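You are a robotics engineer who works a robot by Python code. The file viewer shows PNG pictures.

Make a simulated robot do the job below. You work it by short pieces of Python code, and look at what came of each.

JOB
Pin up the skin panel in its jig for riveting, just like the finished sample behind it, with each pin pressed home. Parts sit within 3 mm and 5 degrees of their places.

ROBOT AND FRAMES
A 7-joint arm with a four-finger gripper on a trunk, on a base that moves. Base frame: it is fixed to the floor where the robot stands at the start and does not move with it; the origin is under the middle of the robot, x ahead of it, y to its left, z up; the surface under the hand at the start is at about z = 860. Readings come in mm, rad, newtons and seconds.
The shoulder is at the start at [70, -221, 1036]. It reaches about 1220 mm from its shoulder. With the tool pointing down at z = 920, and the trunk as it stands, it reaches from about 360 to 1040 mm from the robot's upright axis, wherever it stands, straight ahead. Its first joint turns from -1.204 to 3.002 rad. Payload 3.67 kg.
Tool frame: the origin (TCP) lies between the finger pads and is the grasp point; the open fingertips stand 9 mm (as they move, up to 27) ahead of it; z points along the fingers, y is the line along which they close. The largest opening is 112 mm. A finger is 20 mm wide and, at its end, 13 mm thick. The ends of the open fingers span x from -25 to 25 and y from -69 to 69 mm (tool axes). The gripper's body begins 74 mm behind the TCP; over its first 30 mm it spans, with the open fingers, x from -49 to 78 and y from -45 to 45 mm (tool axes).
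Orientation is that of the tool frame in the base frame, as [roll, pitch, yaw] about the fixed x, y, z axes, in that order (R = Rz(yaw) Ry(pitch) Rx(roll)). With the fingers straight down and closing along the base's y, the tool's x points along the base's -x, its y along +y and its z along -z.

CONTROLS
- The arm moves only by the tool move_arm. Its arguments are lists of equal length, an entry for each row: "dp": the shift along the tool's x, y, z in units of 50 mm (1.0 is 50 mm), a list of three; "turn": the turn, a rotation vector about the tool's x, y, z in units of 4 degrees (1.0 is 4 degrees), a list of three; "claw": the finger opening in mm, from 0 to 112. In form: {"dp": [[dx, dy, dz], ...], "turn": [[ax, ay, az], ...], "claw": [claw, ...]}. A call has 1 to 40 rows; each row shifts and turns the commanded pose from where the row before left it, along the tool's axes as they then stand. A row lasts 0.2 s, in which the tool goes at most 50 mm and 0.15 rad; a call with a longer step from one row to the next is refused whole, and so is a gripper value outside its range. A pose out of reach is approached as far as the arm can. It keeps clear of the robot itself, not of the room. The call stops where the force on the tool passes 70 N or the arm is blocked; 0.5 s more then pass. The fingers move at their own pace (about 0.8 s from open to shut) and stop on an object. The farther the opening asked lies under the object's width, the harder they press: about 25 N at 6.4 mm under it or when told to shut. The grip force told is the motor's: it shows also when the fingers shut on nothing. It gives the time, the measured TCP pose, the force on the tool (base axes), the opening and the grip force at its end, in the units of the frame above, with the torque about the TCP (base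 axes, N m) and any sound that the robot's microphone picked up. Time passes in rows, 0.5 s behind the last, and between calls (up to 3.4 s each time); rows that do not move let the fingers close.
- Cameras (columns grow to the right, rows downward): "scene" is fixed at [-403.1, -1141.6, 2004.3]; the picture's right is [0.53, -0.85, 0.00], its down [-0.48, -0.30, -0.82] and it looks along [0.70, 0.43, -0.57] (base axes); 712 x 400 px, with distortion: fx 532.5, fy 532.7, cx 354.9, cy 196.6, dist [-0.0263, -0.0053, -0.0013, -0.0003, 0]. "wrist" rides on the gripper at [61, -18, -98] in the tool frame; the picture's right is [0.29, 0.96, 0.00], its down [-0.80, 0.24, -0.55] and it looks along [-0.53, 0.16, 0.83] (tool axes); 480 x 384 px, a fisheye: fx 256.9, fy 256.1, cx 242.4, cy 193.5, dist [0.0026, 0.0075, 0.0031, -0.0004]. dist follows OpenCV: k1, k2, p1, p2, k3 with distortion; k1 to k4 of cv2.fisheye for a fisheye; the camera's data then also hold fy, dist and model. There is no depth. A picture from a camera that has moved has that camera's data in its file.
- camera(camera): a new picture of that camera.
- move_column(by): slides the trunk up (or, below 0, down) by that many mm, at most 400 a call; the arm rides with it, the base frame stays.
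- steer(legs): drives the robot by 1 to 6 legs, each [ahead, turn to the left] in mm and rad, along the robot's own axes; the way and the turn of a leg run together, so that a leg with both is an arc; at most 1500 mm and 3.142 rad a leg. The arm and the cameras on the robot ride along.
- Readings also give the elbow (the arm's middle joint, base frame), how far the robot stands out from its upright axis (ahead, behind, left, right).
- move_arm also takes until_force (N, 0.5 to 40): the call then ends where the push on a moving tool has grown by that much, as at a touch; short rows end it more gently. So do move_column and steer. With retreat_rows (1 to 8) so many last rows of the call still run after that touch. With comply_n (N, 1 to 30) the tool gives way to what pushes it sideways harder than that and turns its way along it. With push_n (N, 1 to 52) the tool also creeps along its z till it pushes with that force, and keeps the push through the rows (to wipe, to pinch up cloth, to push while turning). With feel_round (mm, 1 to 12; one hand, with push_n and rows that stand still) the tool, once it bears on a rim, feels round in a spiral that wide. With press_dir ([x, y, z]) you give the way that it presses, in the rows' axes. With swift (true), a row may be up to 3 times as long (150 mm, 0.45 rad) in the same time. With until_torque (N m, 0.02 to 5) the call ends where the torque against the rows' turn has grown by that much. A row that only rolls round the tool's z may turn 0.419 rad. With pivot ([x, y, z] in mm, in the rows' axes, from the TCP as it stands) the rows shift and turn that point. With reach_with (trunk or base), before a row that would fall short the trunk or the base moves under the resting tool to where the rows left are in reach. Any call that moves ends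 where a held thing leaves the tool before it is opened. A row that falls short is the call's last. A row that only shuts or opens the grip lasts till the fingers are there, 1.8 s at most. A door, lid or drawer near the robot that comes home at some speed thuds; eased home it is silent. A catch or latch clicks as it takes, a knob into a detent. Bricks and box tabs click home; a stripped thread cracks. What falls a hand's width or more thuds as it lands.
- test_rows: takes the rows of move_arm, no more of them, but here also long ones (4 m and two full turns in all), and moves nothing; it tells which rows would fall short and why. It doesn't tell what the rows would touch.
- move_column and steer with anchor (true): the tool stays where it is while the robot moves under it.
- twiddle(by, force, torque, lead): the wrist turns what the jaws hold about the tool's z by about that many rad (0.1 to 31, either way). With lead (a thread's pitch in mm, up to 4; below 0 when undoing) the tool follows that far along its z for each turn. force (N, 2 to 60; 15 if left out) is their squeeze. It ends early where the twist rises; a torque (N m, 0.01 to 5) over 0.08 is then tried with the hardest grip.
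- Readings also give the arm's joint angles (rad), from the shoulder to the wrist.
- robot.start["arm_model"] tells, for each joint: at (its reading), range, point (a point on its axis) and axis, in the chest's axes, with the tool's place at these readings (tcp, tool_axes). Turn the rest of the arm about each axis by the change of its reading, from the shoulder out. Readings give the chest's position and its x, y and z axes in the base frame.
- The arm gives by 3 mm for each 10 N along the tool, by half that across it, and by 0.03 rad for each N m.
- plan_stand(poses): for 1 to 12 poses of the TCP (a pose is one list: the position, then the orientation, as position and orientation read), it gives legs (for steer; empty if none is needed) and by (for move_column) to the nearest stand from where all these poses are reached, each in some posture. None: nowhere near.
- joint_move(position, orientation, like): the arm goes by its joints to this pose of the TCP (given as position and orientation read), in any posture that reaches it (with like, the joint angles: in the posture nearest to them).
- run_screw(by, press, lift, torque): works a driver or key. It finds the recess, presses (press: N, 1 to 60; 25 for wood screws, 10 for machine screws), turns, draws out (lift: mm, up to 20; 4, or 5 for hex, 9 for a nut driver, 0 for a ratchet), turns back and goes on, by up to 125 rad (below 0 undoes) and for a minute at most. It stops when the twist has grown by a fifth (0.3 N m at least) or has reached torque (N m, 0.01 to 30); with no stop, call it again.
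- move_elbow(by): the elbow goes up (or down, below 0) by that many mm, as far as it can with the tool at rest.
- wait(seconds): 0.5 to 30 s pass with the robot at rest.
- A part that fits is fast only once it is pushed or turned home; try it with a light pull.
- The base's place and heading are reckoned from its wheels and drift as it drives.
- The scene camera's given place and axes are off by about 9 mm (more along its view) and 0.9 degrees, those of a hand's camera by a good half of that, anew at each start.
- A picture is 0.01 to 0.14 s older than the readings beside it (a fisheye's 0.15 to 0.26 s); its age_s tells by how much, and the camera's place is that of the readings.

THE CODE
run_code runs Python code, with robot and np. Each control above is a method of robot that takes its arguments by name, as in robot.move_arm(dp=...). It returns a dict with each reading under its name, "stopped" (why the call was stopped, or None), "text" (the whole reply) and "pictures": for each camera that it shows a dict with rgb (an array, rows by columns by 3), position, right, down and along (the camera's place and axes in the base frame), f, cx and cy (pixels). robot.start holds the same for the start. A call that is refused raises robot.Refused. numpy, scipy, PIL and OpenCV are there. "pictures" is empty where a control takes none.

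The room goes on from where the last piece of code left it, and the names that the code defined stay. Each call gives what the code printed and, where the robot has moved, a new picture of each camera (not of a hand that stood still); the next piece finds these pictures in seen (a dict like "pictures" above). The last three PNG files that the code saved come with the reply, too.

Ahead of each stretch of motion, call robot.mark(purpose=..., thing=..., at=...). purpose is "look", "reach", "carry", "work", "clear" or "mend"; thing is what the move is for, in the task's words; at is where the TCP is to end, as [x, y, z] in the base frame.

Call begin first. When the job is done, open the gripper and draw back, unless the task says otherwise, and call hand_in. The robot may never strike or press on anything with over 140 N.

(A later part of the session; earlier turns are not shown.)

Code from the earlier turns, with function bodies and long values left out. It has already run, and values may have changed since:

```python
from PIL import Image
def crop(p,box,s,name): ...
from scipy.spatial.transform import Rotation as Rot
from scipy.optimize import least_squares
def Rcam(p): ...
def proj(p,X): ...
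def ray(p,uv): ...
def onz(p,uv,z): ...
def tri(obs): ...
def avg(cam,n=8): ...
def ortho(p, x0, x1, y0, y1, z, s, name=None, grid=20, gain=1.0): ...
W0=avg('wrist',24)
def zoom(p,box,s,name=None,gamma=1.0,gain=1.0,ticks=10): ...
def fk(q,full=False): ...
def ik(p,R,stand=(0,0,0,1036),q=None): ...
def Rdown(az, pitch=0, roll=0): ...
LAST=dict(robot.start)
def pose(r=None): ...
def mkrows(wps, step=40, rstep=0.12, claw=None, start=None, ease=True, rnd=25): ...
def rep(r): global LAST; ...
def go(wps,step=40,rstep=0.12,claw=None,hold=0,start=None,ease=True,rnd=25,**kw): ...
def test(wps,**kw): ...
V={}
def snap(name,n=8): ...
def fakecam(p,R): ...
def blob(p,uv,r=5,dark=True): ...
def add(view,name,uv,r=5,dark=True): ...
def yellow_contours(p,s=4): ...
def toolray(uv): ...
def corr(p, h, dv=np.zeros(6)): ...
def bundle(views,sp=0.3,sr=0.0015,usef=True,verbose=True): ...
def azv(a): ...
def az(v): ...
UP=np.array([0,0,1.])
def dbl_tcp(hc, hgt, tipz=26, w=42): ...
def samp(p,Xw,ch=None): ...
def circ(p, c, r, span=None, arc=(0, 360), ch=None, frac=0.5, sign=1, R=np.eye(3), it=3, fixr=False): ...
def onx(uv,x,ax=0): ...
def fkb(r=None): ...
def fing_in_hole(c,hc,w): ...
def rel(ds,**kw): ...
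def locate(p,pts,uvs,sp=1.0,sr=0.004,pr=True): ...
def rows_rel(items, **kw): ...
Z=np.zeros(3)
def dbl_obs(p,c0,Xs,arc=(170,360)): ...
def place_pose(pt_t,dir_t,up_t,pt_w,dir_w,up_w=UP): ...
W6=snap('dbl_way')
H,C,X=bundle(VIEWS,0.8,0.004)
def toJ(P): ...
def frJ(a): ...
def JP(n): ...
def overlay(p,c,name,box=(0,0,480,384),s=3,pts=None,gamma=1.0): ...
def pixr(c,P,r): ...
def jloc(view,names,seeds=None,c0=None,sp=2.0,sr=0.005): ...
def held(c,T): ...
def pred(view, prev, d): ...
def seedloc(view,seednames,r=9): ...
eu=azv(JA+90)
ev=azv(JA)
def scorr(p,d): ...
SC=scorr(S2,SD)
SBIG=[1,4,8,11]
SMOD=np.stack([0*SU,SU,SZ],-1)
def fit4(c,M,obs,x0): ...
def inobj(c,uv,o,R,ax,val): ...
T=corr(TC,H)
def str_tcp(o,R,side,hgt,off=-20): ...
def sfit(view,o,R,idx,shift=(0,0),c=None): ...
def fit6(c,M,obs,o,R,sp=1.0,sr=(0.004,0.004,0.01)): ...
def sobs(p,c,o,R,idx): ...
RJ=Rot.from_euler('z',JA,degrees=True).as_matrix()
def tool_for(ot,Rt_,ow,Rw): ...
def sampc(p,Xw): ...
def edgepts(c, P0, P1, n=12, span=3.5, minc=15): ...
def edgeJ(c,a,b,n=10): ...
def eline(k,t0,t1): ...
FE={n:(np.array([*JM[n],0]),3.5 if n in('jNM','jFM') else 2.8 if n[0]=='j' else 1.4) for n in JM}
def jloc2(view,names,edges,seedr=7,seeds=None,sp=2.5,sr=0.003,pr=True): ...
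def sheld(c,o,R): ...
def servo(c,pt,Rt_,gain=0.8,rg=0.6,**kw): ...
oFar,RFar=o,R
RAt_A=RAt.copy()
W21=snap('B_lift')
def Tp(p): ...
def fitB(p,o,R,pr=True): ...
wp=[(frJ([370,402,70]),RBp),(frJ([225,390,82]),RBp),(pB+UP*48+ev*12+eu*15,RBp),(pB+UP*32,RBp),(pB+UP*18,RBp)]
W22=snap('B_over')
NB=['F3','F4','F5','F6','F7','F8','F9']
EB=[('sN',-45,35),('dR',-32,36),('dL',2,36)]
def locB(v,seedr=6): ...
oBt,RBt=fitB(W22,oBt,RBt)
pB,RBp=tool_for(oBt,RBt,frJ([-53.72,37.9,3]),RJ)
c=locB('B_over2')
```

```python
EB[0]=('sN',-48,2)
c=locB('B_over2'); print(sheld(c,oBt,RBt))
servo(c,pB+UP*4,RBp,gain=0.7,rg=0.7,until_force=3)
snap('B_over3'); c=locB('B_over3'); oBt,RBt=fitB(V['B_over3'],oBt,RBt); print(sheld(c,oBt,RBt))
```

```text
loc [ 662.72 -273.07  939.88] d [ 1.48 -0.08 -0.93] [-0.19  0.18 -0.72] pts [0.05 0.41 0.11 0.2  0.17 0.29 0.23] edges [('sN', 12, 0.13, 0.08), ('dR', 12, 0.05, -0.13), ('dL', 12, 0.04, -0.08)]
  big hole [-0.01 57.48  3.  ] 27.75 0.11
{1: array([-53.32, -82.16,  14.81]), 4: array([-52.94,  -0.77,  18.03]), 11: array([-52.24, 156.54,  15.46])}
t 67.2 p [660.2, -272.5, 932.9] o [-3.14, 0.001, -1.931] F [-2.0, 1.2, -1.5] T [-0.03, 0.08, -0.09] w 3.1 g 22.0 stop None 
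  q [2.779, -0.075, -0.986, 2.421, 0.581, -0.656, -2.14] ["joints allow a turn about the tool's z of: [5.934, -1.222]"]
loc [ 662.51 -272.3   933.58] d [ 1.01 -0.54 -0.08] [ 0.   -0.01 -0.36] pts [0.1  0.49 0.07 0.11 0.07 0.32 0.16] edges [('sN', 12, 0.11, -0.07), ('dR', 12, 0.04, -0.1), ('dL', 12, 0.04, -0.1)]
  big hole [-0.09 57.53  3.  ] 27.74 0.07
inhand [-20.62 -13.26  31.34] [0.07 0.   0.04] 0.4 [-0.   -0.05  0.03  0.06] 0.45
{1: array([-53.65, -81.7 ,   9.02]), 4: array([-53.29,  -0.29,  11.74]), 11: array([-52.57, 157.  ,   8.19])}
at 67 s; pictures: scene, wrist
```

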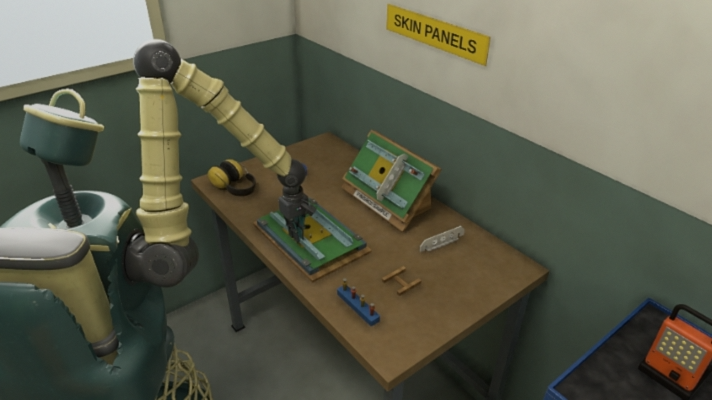

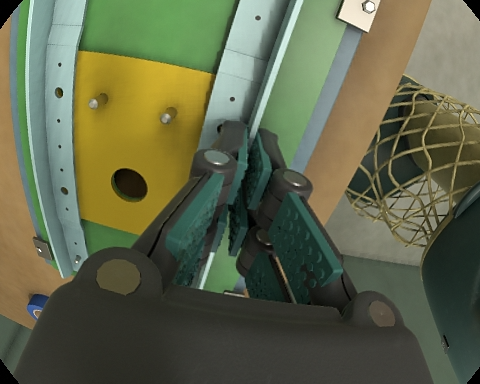

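```python
pB,RBp=tool_for(oBt,RBt,frJ([-53.72,37.9,3]),RJ)
servo(c,pB+UP*1.8,RBp,gain=1.0,rg=1.0,until_force=4)
snap('B_over4'); c=locB('B_over4'); oBt,RBt=fitB(V['B_over4'],oBt,RBt); print(sheld(c,oBt,RBt))
```

```text
t 68.1 p [660.1, -270.8, 930.8] o [3.141, 0.005, -1.921] F [-1.6, 1.0, -0.8] T [-0.02, 0.08, -0.18] w 3.1 g 21.6 stop None 
  q [2.782, -0.063, -0.981, 2.424, 0.581, -0.646, -2.149] ["joints allow a turn about the tool's z of: [5.934, -1.222]"]
loc [ 661.93 -272.31  930.42] d [ 0.87 -0.68  1.62] [ 0.05 -0.04 -0.44] pts [0.11 0.41 0.09 0.17 0.07 0.37 0.1 ] edges [('sN', 12, 0.1, -0.09), ('dR', 12, 0.07, -0.1), ('dL', 12, 0.04, -0.09)]
  big hole [ 0.02 57.57  3.  ] 27.75 0.09
inhand [-20.62 -13.26  31.3 ] [ 0.09  0.01 -0.  ] 0.34 [-0.08 -0.07  0.11  0.08] 0.48
{1: array([-53.55, -81.58,   5.1 ]), 4: array([-53.79,  -0.19,   8.44]), 11: array([-54.25, 157.12,   6.11])}
at 68 s; pictures: scene, wrist
```

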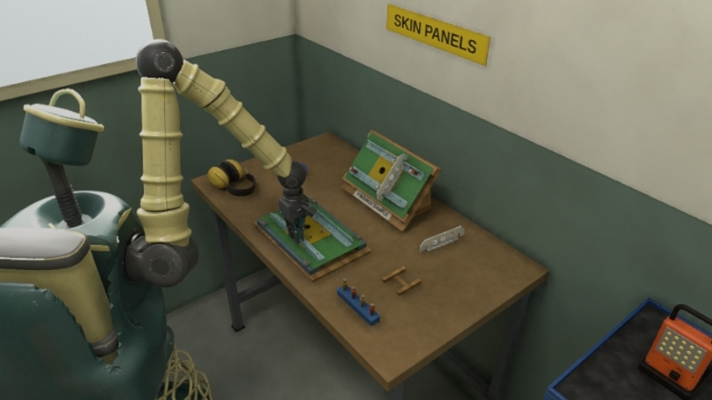

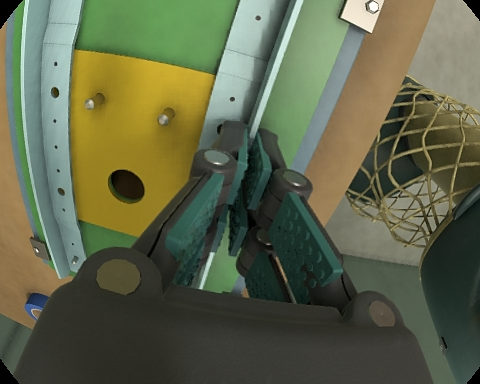

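```python
pB,RBp=tool_for(oBt,RBt,frJ([-53.72,37.9,3]),RJ)
servo(c,pB-UP*3.5,RBp,gain=0.5,rg=0.5,until_force=4,step=1.5)
snap('B_set'); c=locB('B_set'); oBt,RBt=fitB(V['B_set'],oBt,RBt); print(sheld(c,oBt,RBt))
```

```text
t 69.4 p [660.4, -270.7, 930.3] o [-3.14, 0.001, -1.925] F [-1.0, -0.1, -1.1] T [-0.02, 0.04, -0.09] w 3.1 g 22.1 stop stopped in row 4: the force on the tool changed by as much as was asked; the commanded pose now lies on the row's line, as far along as the tool got 
  q [2.779, -0.065, -0.979, 2.424, 0.581, -0.644, -2.142] ["joints allow a turn about the tool's z of: [5.934, -1.222]", "stopped in row 4: the force on the tool changed by as much as was asked; the commanded pose now lies on the row's line, as far along as the tool got"]
loc [ 662.65 -272.    928.53] d [ 1.79  1.18 -0.56] [ 0.04  0.02 -0.49] pts [0.08 0.41 0.08 0.17 0.09 0.44 0.2 ] edges [('sN', 12, 0.1, -0.09), ('dR', 12, 0.05, -0.05), ('dL', 12, 0.03, -0.16)]
  big hole [ 0.01 57.57  3.  ] 27.71 0.09
inhand [-20.63 -13.26  31.34] [0.09 0.01 0.01] 0.31 [-0.05 -0.07  0.08  0.07] 0.5
{1: array([-53.6 , -81.33,   3.85]), 4: array([-53.33,   0.07,   6.62]), 11: array([-52.79, 157.36,   3.17])}
at 69 s; pictures: scene, wrist
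```

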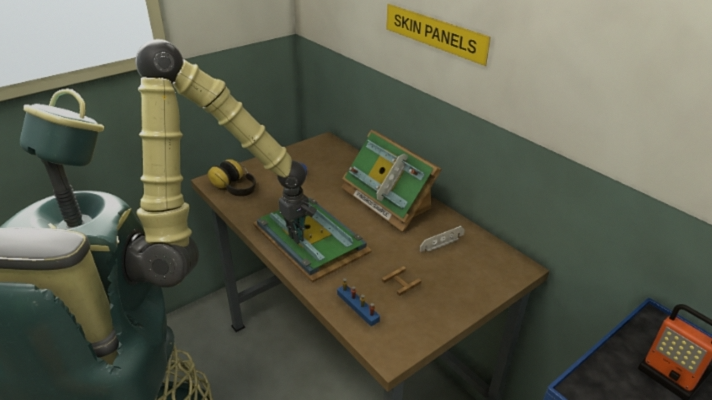

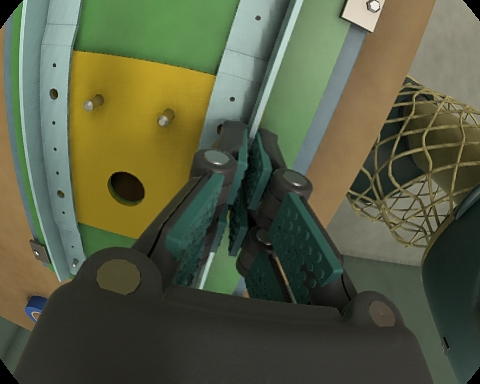

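```python
p,R=pose()
go([(p-ev*0.45,Rot.from_euler('z',0.06,degrees=True).as_matrix()@R)])
snap('B_set2'); c=locB('B_set2'); oBt,RBt=fitB(V['B_set2'],oBt,RBt); print(sheld(c,oBt,RBt))
```

```text
t 69.7 p [659.6, -270.9, 928.4] o [-3.14, 0.002, -1.918] F [-2.1, 0.0, -0.3] T [-0.13, 0.06, -0.08] w 3.1 g 22.0 stop None 
  q [2.78, -0.065, -0.977, 2.426, 0.579, -0.642, -2.145] ["joints allow a turn about the tool's z of: [5.934, -1.222]"]
loc [ 662.53 -272.08  928.55] d [ 1.71 -1.83 -1.18] [-0.04  0.05 -0.7 ] pts [0.06 0.41 0.12 0.18 0.02 0.36 0.2 ] edges [('sN', 12, 0.1, -0.05), ('dR', 12, 0.05, -0.06), ('dL', 12, 0.03, -0.08)]
  big hole [ 0.05 57.61  3.  ] 27.75 0.09
inhand [-20.63 -13.26  31.38] [0.08 0.01 0.03] 0.32 [-0.02 -0.06  0.05  0.06] 0.5
{1: array([-53.55, -81.41,   3.78]), 4: array([-53.39,  -0.  ,   6.6 ]), 11: array([-53.08, 157.29,   3.25])}
at 70 s; pictures: scene, wrist
```

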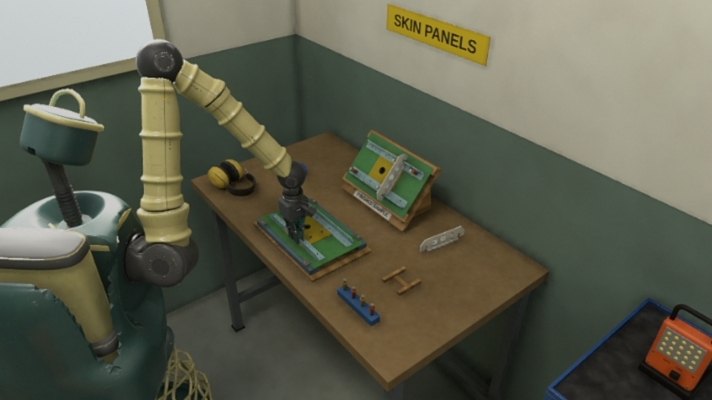

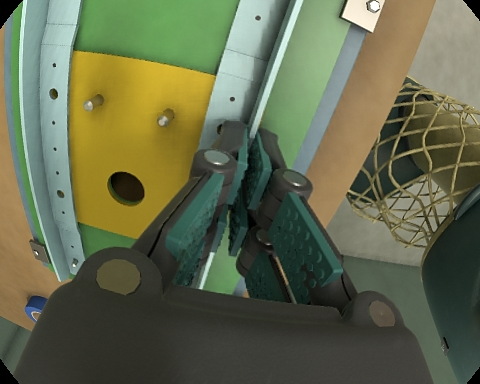

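```python
robot.mark(purpose='clear',thing='second stringer',at=(pose()[0]+UP*50).tolist())
rows_rel([(Z,14),(UP*5,16),(UP*15,24),(UP*15,34),(UP*15,40)])
W23=snap('B_done'); c=jloc2('B_done',['F2']+NB,[('sN',-48,0),('dR',-32,36),('dL',8,36)],seedr=6)
oNear,RNear=sfit('B_done',frJ([-53.5,37.9,3]),RJ,[2,3,4,5,6,7,8,9,10,11,12],c=c); print([toJ(oNear+RNear@SMOD[i]) for i in (1,4,11)])
zoom(W23,(0,0,480,384),3,'a.png',ticks=20)
zoom(W6,(70,185,125,260),14,'b.png',ticks=5)
zoom(W0,(110,140,170,220),14,'c.png',ticks=5)
```

```text
t 71.4 p [660.1, -272.3, 978.4] o [-3.14, 0.002, -1.919] F [-0.1, 0.8, -0.8] T [0.01, 0.0, 0.0] w 39.9 g 0.1 stop None 
  q [2.813, -0.147, -1.028, 2.389, 0.524, -0.773, -2.108] ["joints allow a turn about the tool's z of: [0.873, -1.047]"]
loc [ 662.72 -271.11  977.09] d [ 1.81 -0.31 -1.34] [-0.05  0.02 -0.33] pts [7.33 0.01 0.23 0.09 0.11 0.1  0.32 0.23] edges [('sN', 12, 0.07, -0.14), ('dR', 12, 0.05, -0.04), ('dL', 11, 0.21, -0.02)]
[ 681.62 -256.95  896.7   -20.45] [0.2  0.1  0.18 0.12 0.19 0.14 0.32 0.2  0.46 1.22 0.34]
[ 681.62 -256.95  896.71  -20.45] [0.21 0.1  0.18 0.11 0.19 0.15 0.33 0.21 0.48 1.28 0.36]
[array([-53.57, -81.18,   3.02]), array([-53.91,   0.22,   6.02]), array([-54.58, 157.52,   3.02])]
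at 71 s; pictures: scene, wrist, a.png, b.png, c.png
```

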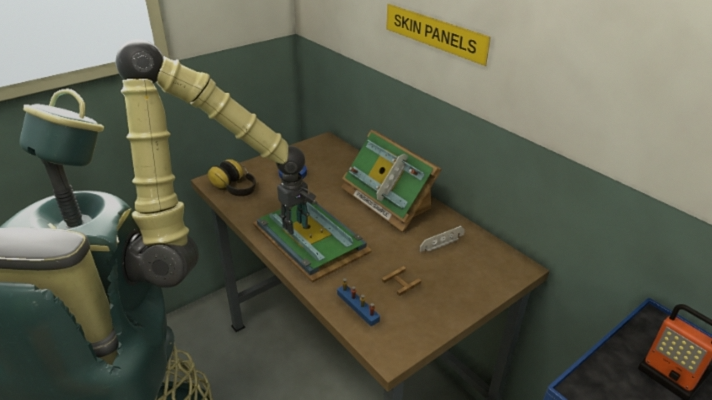

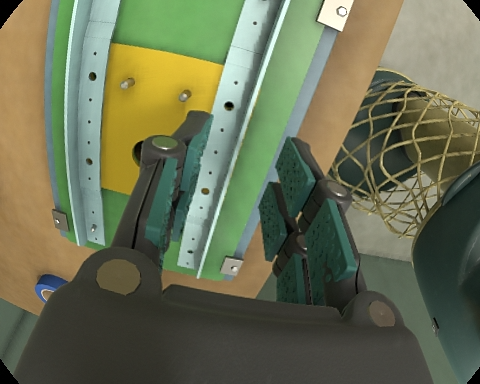

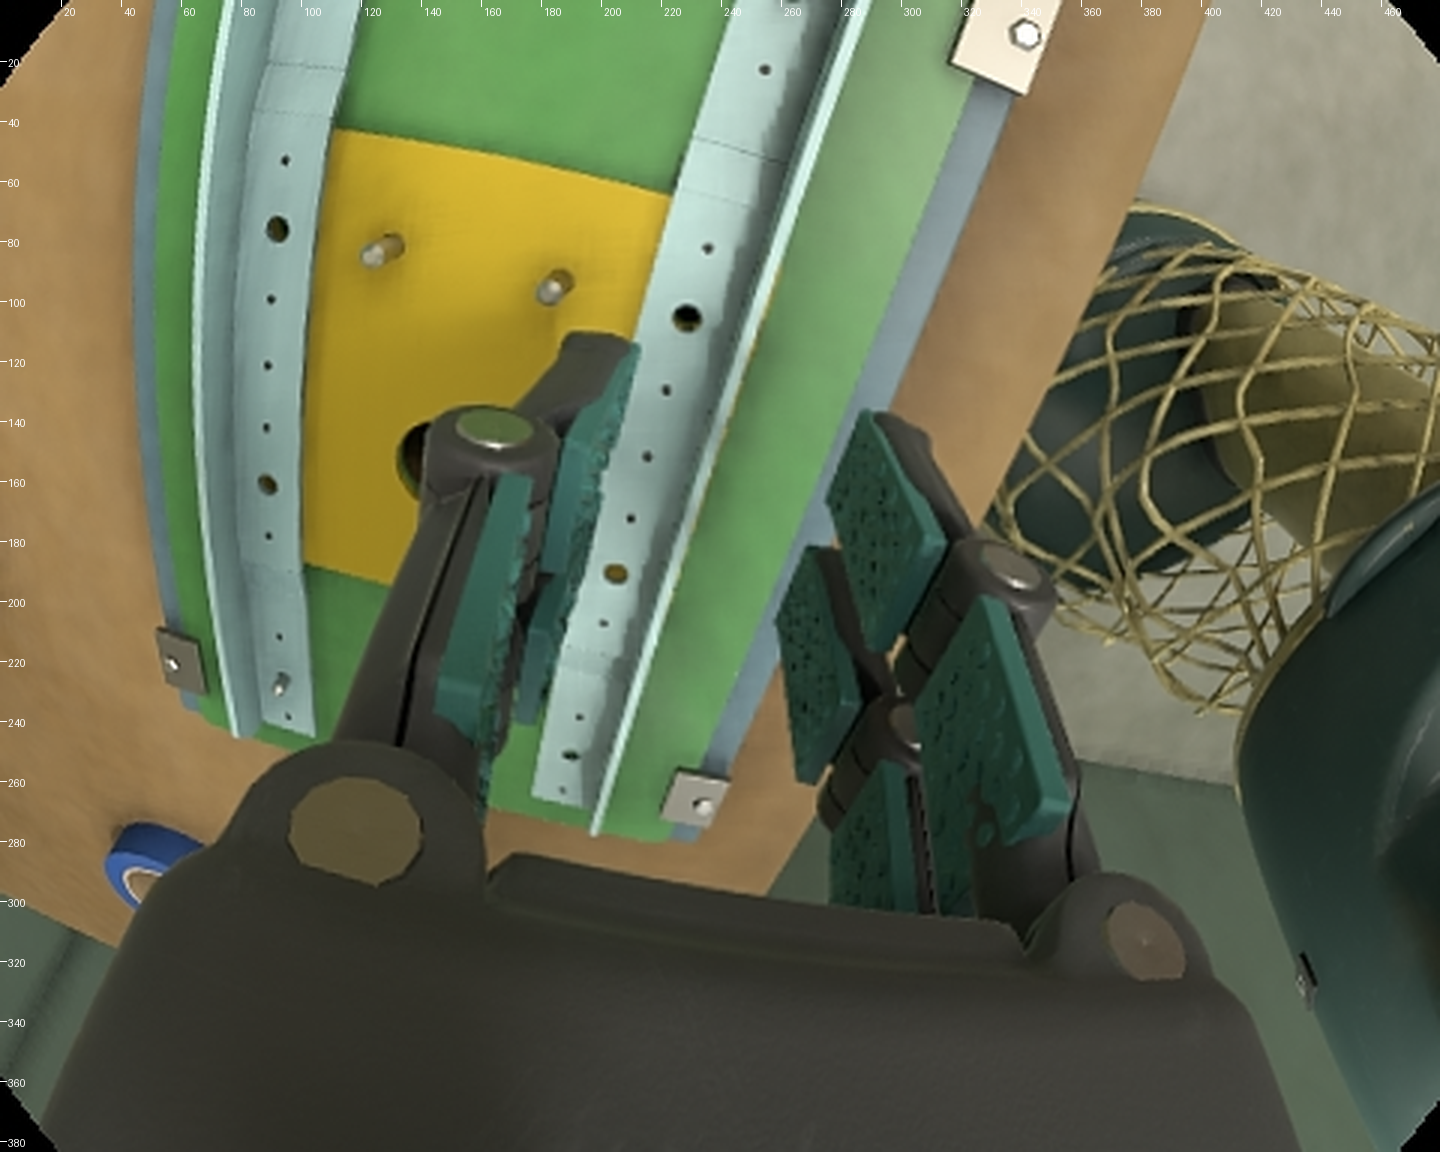

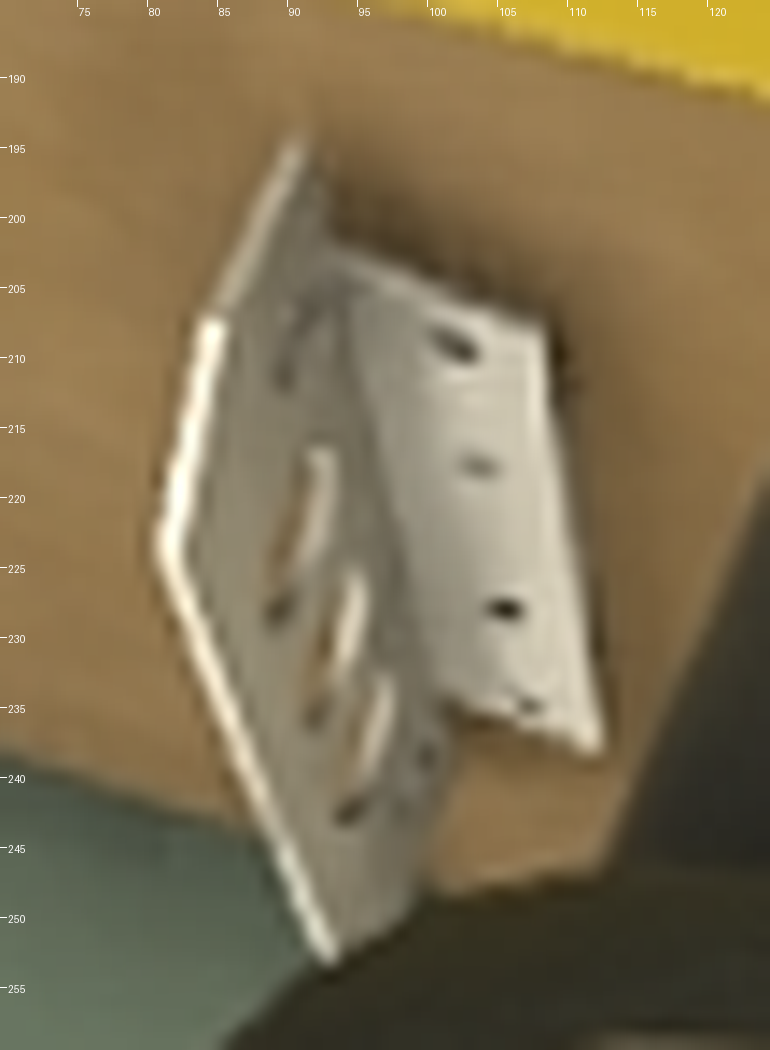

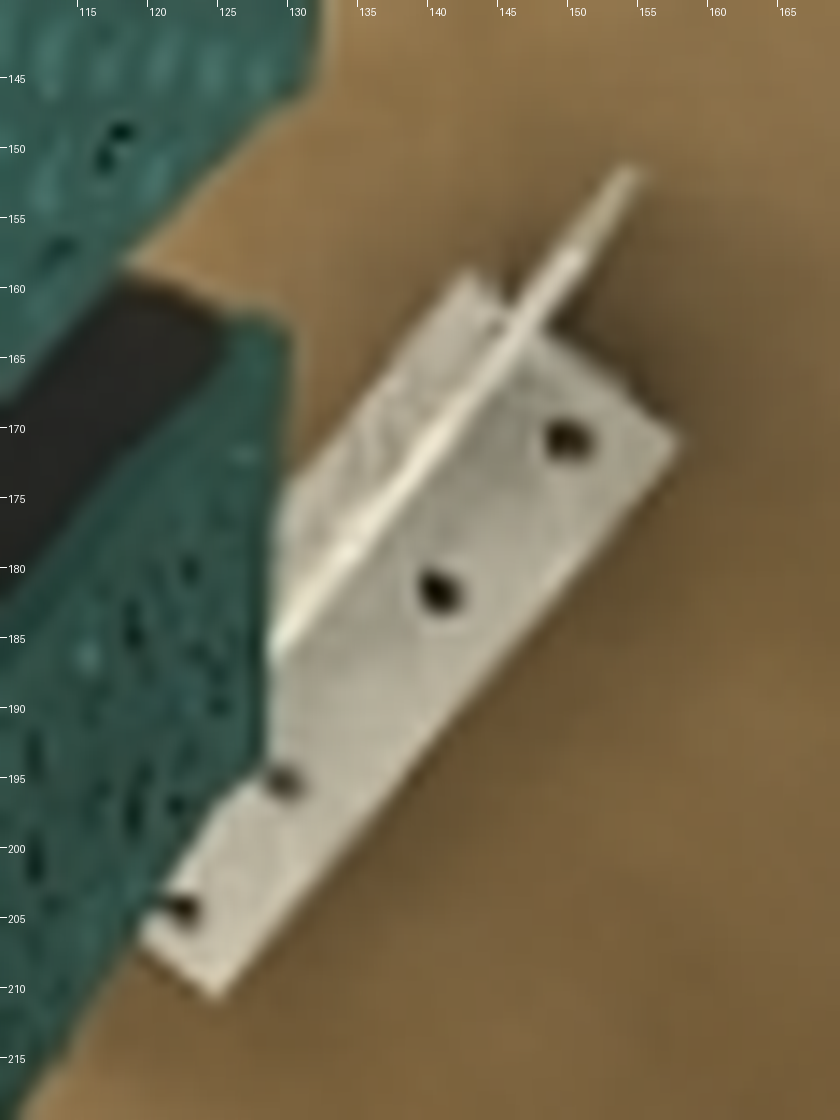

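```python
for i in range(13): FE['N%d'%i]=(toJ(oNear+RNear@SMOD[i]),3.2 if i in SBIG else 1.3)
FH=[]
for a,b in [((150,170.9),(102,209.1)),((140.8,181.7),(103.7,217.7)),((129.6,195.3),(105.5,227.9)),((122.2,204.2),(107,234.8)),((154.7,151.3),(84.5,207.3)),((150.6,157.4),(81.3,223.5))]:
    P,e=tri([(C['start'],a),(C['dbl_way'],b)]); print(P,e,onz(C['start'],a,866)); FH.append(onz(C['start'],a,866))
print(tri([(C['dbl_way'],(81.3,223.5)),(SC,(424.5,239))]),tri([(C['dbl_way'],(93,253.5)),(SC,(460,225.3))]))
oF=np.mean(FH[:4],0); aF=az(FH[3]-FH[0]); print(oF,aF,toJ(oF))
```

```text
[ 895.98 -631.37  864.71] [array([-0., -0.]), array([0., 0.])] [ 895.19 -631.02  866.  ]
[ 924.4  -647.07  864.32] [array([0. , 0.1]), array([-0.1, -0.1])] [ 923.01 -646.65  866.  ]
[ 962.44 -668.25  864.59] [array([0.1, 0.1]), array([-0.1, -0.1])] [ 961.01 -667.87  866.  ]
[ 990.13 -683.41  865.15] [array([0.2, 0.5]), array([-0.4, -0.4])] [ 988.27 -683.55  866.  ]
[ 842.98 -618.47  893.49] [array([0.7, 2.1]), array([-1.7, -1.8])] [ 854.49 -626.82  866.  ]
[ 844.87 -616.5   916.58] [array([1.5, 3.9]), array([-3.2, -3.2])] [ 867.98 -632.75  866.  ]
(array([ 870.66, -634.32,  909.59]), [array([0.2, 1.1]), array([-0.1,  0.5])]) (array([ 998.82, -705.9 ,  909.47]), [array([0.3, 1.3]), array([-0. ,  0.8])])
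[ 941.87 -657.28  866.  ] -29.44036595012233 [ 330.83 -244.44  -27.69]
at 71 s; pictures: none, as the robot has not moved
```

```python
oF=np.array([943.2,-657.5,864.7]); RF=Rot.from_euler('z',-29,degrees=True).as_matrix()
FMOD=np.array([[-53.7,0,0],[-21.9,0,0],[21.9,0,0],[53.7,0,0]])
def fr_tcp(o,R,h,off=6,wy=-13): return o+R@np.array([off,wy,h]),R@Rdown(0)
p,R=fr_tcp(oF,RF,82)
wp=[(p+UP*30-ev*25,R,36),(p,R,36)]
test(wp,step=45)
robot.mark(purpose='reach',thing='frame',at=fr_tcp(oF,RF,47)[0].tolist())
go(wp,step=45,hold=1)
W24=snap('F_hover'); C24=corr(W24,H)
overlay(W24,C24,'a.png',pts={str(i):oF+RF@FMOD[i] for i in range(4)})
```

```text
17 every row is in reach
t 76.2 p [938.3, -664.1, 950.4] o [3.141, 0.002, 2.633] F [0.1, -0.7, 0.3] T [0.02, 0.02, -0.01] w 37.3 g 0.0 stop None 
  q [2.217, 0.555, -1.396, 1.26, 0.862, -1.286, -0.654] ["joints allow a turn about the tool's z of: [3.665, -2.967]"]
at 76 s; pictures: scene, wrist, a.png
```

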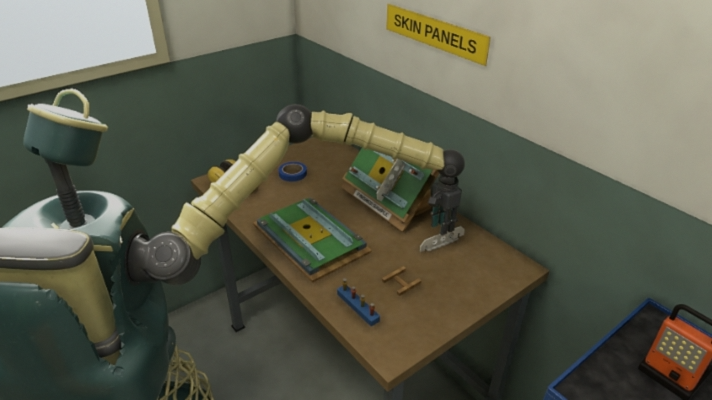

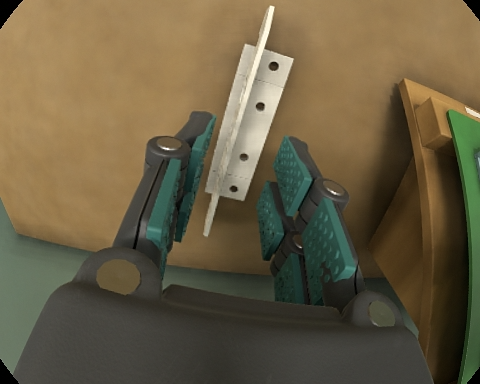

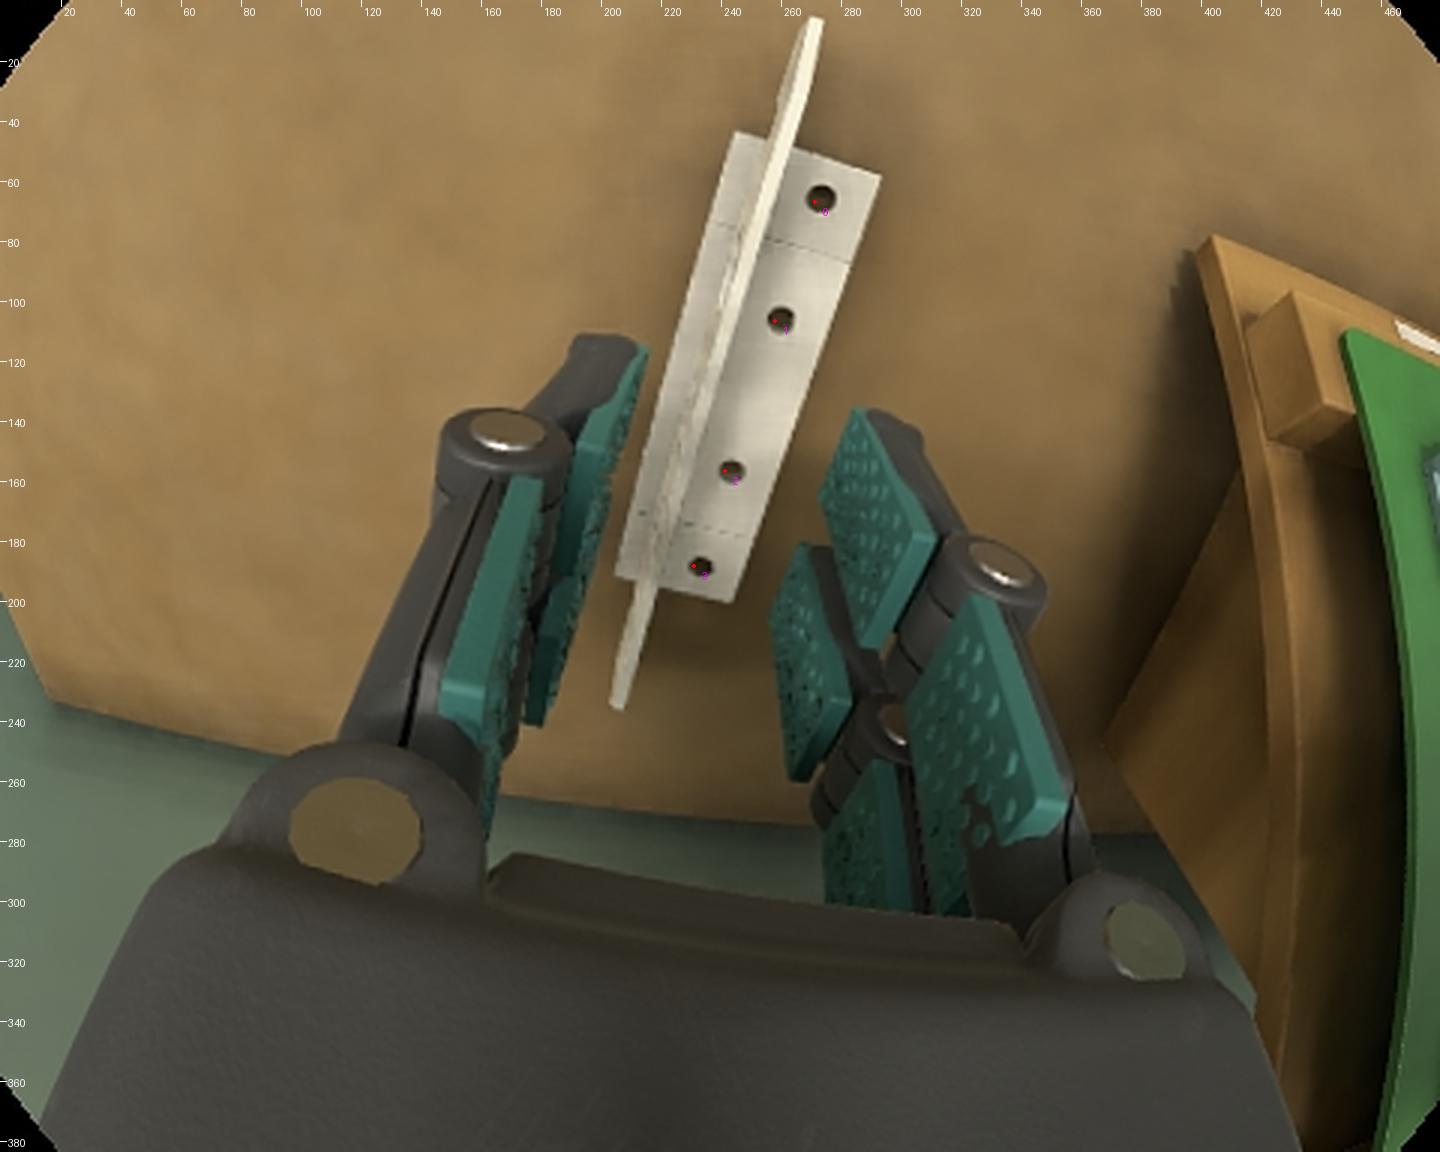

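```python
ob={}
for i,u in enumerate([(273.3,65.7),(260,106),(243.5,156.5),(233,188.3)]):
    cc,d,e=circ(C24,onz(C24,u,865.5),3.5,frac=0.25); print(d,e); ob[i]=proj(C24,cc)
oF,RF=fit4(C24,FMOD,ob,[*oF,-29])
for u,z in [((244.3,43),0),((293.3,58),0),((243.7,200.3),0),((204.3,190.7),0),((269.3,5),28),((273.7,6),28),((202.7,235),45),((207.3,236),45)]: print(u,inobj(C24,u,oF,RF,2,z))
```

```text
7.47 0.07
7.44 0.06
7.68 0.08
7.73 0.09
[ 942.8  -655.68  866.52  -28.52] [0.05 0.05 0.07 0.08]
(244.3, 43) [-63.66 -24.1    0.  ]
(293.3, 58) [-63.84  11.61   0.  ]
(243.7, 200.3) [63.24 12.14  0.  ]
(204.3, 190.7) [ 62.93 -23.92   0.  ]
(269.3, 5) [-90.56 -17.16  28.  ]
(273.7, 6) [-90.79 -14.59  28.  ]
(202.7, 235) [ 72.45 -17.73  45.  ]
(207.3, 236) [ 72.43 -14.13  45.  ]
at 76 s; pictures: none, as the robot has not moved
```

```python
p,R=fr_tcp(oF,RF,47,7,-15.9)
go([(p+UP*20,R,28),(p,R,20)],step=12,rnd=4,start=(C24['tcpc'],C24['Rtc']))
W25=snap('F_low'); C25=corr(W25,H)
def fobs(c,o,R,idx,span=2.5,arc=(0,360)):
    ob={}
    for i in idx:
        cc,d,e=circ(c,o+R@FMOD[i],3.6,span=span,frac=0.25,R=R,arc=arc); ob[i]=proj(c,cc); print('  hole',i,d,e)
    return ob
seed={i:blob(W25,proj(C25,oF+RF@FMOD[i]),10) for i in (0,1)}
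o,R=fit4(C25,FMOD,seed,[*oF,-28.5])
oFt=C25['Rtc'].T@(o-C25['tcpc']); RFt=C25['Rtc'].T@R; print(oFt)
if abs(oFt[1]-15.9)<3 and 40<oFt[2]<54:
    rows_rel([(Z,0),(Z,0)])
    robot.mark(purpose='carry',thing='frame',at=frJ([7,-16,56]).tolist())
    if 2<LAST['width']<5 and LAST['grip_force']>10: rel([UP*30],step=12)
W26=snap('F_lift')
overlay(W25,T,'a.png',(170,0,380,280),4,pts={str(i):oFt+RFt@FMOD[i] for i in range(4)})
overlay(W26,T,'b.png',(170,0,380,280),4,pts={str(i):oFt+RFt@FMOD[i] for i in range(4)})
```

```text
t 78.6 p [944.2, -679.2, 905.8] o [3.14, -0.011, 2.645] F [-1.1, 0.9, -0.3] T [-0.02, 0.0, -0.03] w 21.6 g 0.0 stop None 
  q [2.175, 0.616, -1.344, 1.216, 0.867, -1.26, -0.66] ["joints allow a turn about the tool's z of: [3.665, -2.967]"]
[ 944.48 -658.47  861.99  -28.7 ] [0. 0.]
[ 9.01 18.49 43.47]
t 80.7 p [944.3, -678.6, 907.0] o [3.137, -0.007, 2.644] F [-0.5, 0.2, -0.9] T [-0.02, 0.0, -0.01] w 3.4 g 21.8 stop None 
  q [2.19, 0.592, -1.353, 1.25, 0.871, -1.244, -0.67] ['mean force: [-0.07, -0.14, -0.22]', "joints allow a turn about the tool's z of: [3.665, -2.967]"]
t 82.6 p [944.8, -678.3, 935.4] o [3.137, -0.007, 2.644] F [0.1, -0.3, -1.0] T [0.0, -0.02, 0.04] w 3.4 g 21.7 stop None 
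  q [2.204, 0.586, -1.386, 1.229, 0.866, -1.286, -0.663] ["joints allow a turn about the tool's z of: [3.665, -2.967]"]
at 83 s; pictures: scene, wrist, a.png, b.png
```

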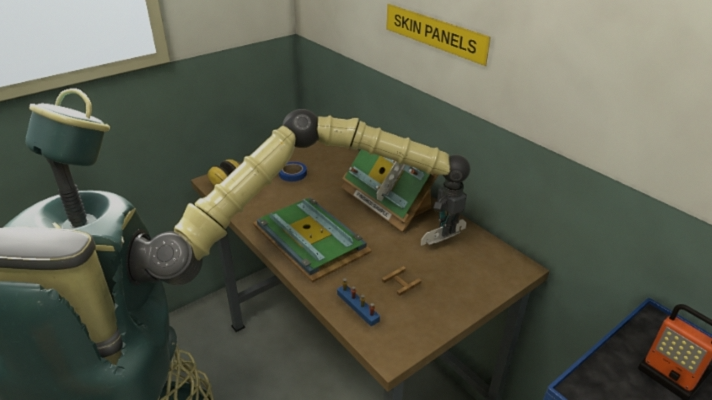

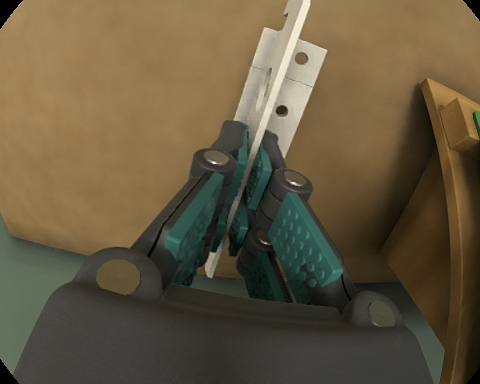

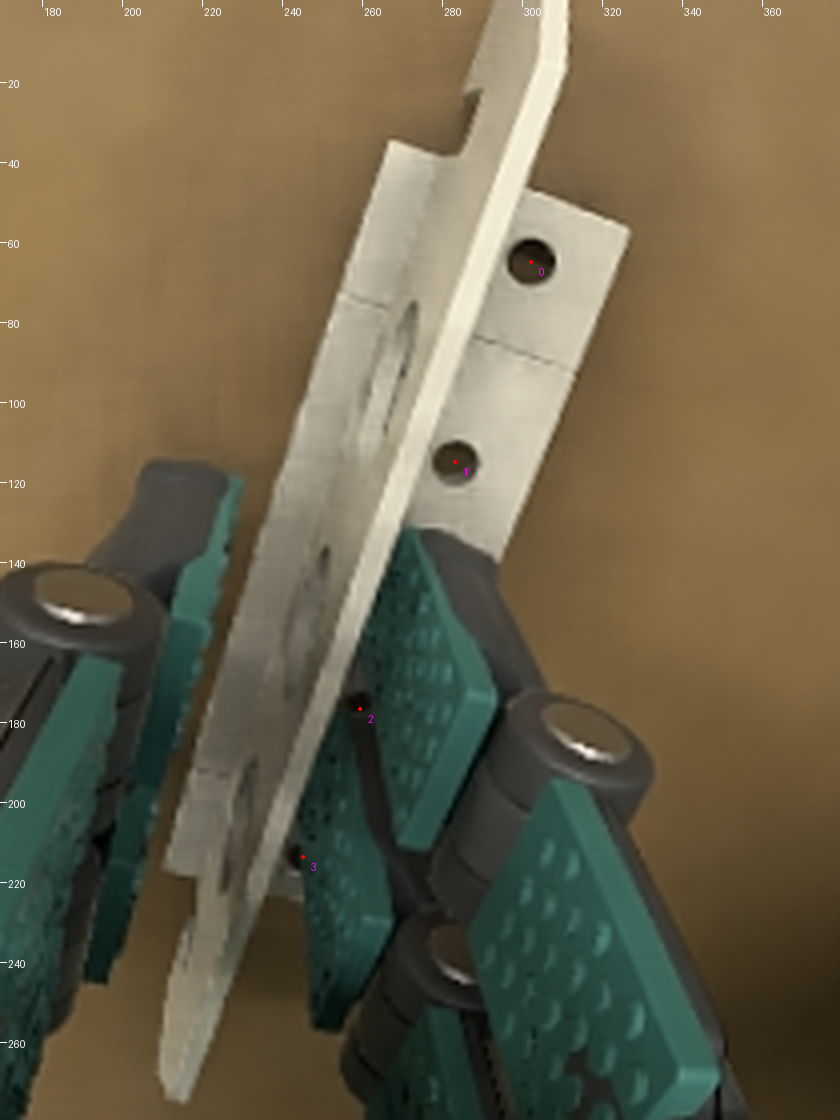

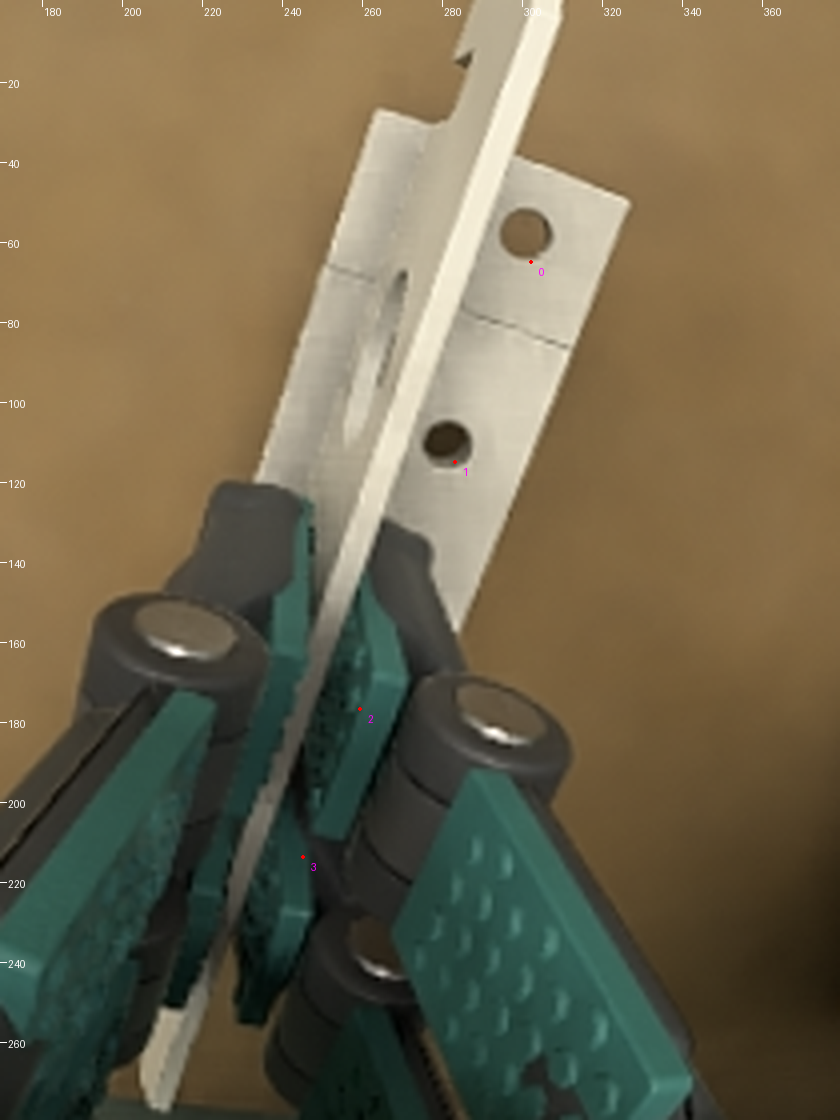

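```python
def tiles(items,name,s=14,h=16):
    ims=[zoom(p,(int(u)-h,int(v)-h,int(u)+h,int(v)+h),s,ticks=5) for p,(u,v) in items]
    n=3; W=ims[0].width; I=Image.new('RGB',(W*n,W*((len(ims)+n-1)//n)))
    for k,im in enumerate(ims): I.paste(im,((k%n)*W,(k//n)*W))
    I.save(name)
tiles([(W24,(205,230)),(W25,(213,268)),(W26,(209,270)),(W24,(268,17)),(W25,(306,17)),(W26,(303,16))],'a.png')
zoom(W25,(245,15,335,125),9,'b.png',ticks=5)
zoom(W26,(245,15,335,125),9,'c.png',ticks=5)
```

```text
at 83 s; pictures: a.png, b.png, c.png
```

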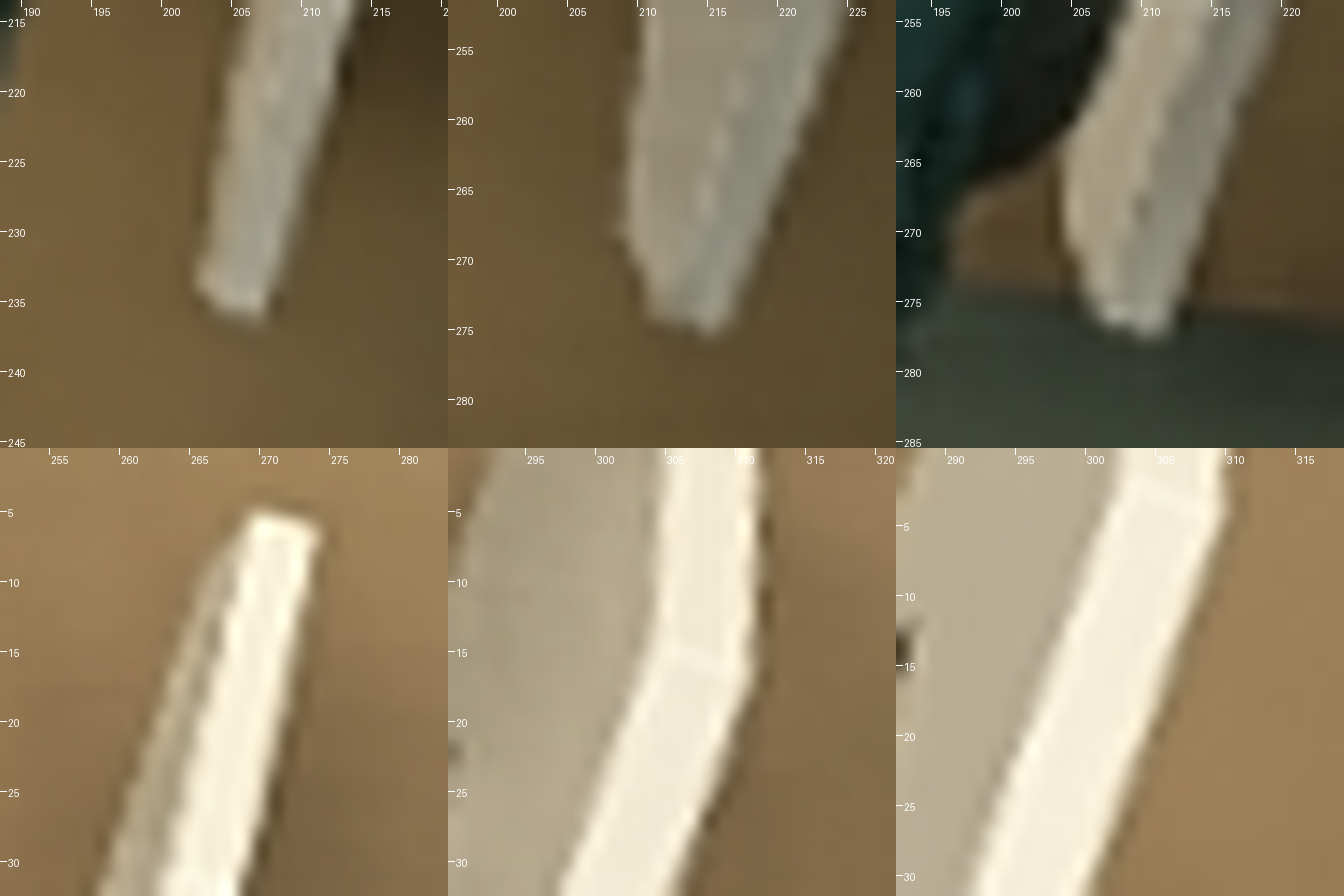

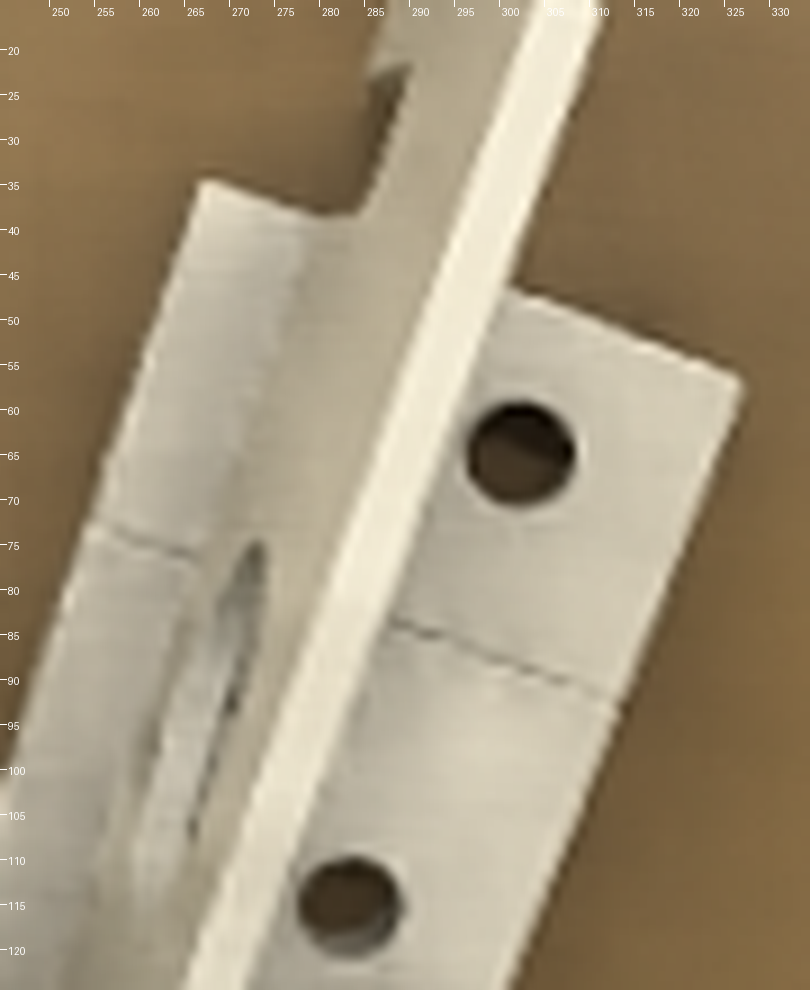

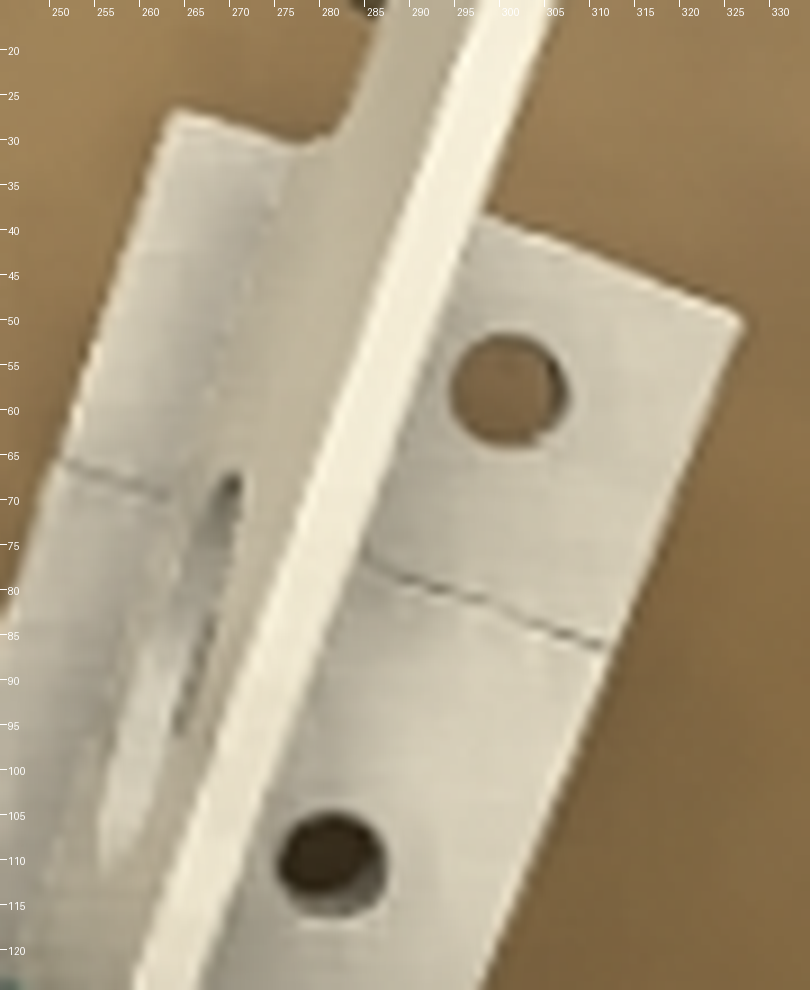

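```python
def hobs(p,us):
    c=corr(p,H); z=c['tcpc'][2]-42; out=[]
    for u in us:
        cc,d,e=circ(c,onz(c,u,z),3.5,frac=0.25); out.append(proj(c,cc))
    return out
h25=hobs(W25,[(302.3,64.8),(283.3,115.2)]); h26=hobs(W26,[(301.1,57.8),(281.3,110.5)])
FO=[{**ob,'cR':(244.4,42.7),'cL':(293.4,57.9),'fL':(243.7,200.3),'fR':(204.3,190.7),'tF':(205.6,235.9)},
    {0:h25[0],1:h25[1],'cR':(266.8,34.0),'cL':(327.4,56.6),'tF':(213.9,275.0),'tN':(307.9,15.3),'fR':(210.3,215.5)},
    {0:h26[0],1:h26[1],'cR':(263.4,26.2),'cL':(327.4,49.8),'tF':(209.3,277.2),'tN':(306.3,3.0)}]
def fmodel(g): return {**{i:FMOD[i] for i in range(4)},'cR':np.array([-g[0],g[1],0]),'cL':np.array([-g[0],g[2],0]),'fR':np.array([g[0],g[1],0]),'fL':np.array([g[0],g[2],0]),'tF':np.array([g[3],g[4],g[5]]),'tN':np.array([-g[3],g[4],g[5]])}
Rpad=RAt_A@Rot.from_euler('z',90,degrees=True).as_matrix()
R0s=[C24['Rtc'].T@RF,C25['Rtc'].T@RF,Rpad]; sig=[[.004,.004,.02],[.004,.004,.02],[.004,.03,.002]]
def f(x):
    M=fmodel(x[:6]); r=[]
    for j in range(3):
        y=x[6+6*j:12+6*j]; R=R0s[j]@Rot.from_rotvec(y[3:]).as_matrix()
        for k,u in FO[j].items(): r+=list((proj(T,y[:3]+R@M[k])-u)/(.15 if isinstance(k,int) else .35))
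        r+=list(y[3:]/sig[j])
    return np.array(r)
s=least_squares(f,np.r_[63.5,-24,12,72,-16,45,0,13,84,0,0,0,9,18,43,0,0,0,10,16,38,0,0,0],x_scale='jac'); sd=np.sqrt(np.diag(np.linalg.inv(s.jac.T@s.jac)))
print(s.x[:6],np.sqrt(np.mean(s.fun**2)))
for j in range(3): print(s.x[6+6*j:9+6*j],np.degrees(s.x[9+6*j:12+6*j]),'sd',sd[6+6*j:9+6*j],np.degrees(sd[9+6*j:12+6*j]))
FM=fmodel(s.x[:6]); oFt=s.x[18:21]; RFt=Rpad@Rot.from_rotvec(s.x[21:24]).as_matrix()
print([inobj(T,u,s.x[12:15],R0s[1],1,-17.5) for u in [(284.5,38.3),(290,21.5),(285.7,23),(279,38.3)]])
```

```text
[ 63.59 -24.09  11.89  73.44 -15.3   44.71] 0.6078705684808116
[ 0.78  9.89 84.98] [0.09 0.1  0.04] sd [0.1  0.07 0.32] [0.2  0.2  0.07]
[ 8.98 18.73 43.62] [0.15 0.25 0.02] sd [0.07 0.11 0.32] [0.17 0.19 0.08]
[12.43 15.41 38.33] [-0.08 -0.4   0.03] sd [0.07 0.11 0.33] [0.18 0.32 0.08]
[array([-63.03, -17.5 ,  21.83]), array([-71.86, -17.5 ,  20.58]), array([-72.1 , -17.5 ,   8.04]), array([-63.42, -17.5 ,   2.86])]
at 83 s; pictures: none, as the robot has not moved
```

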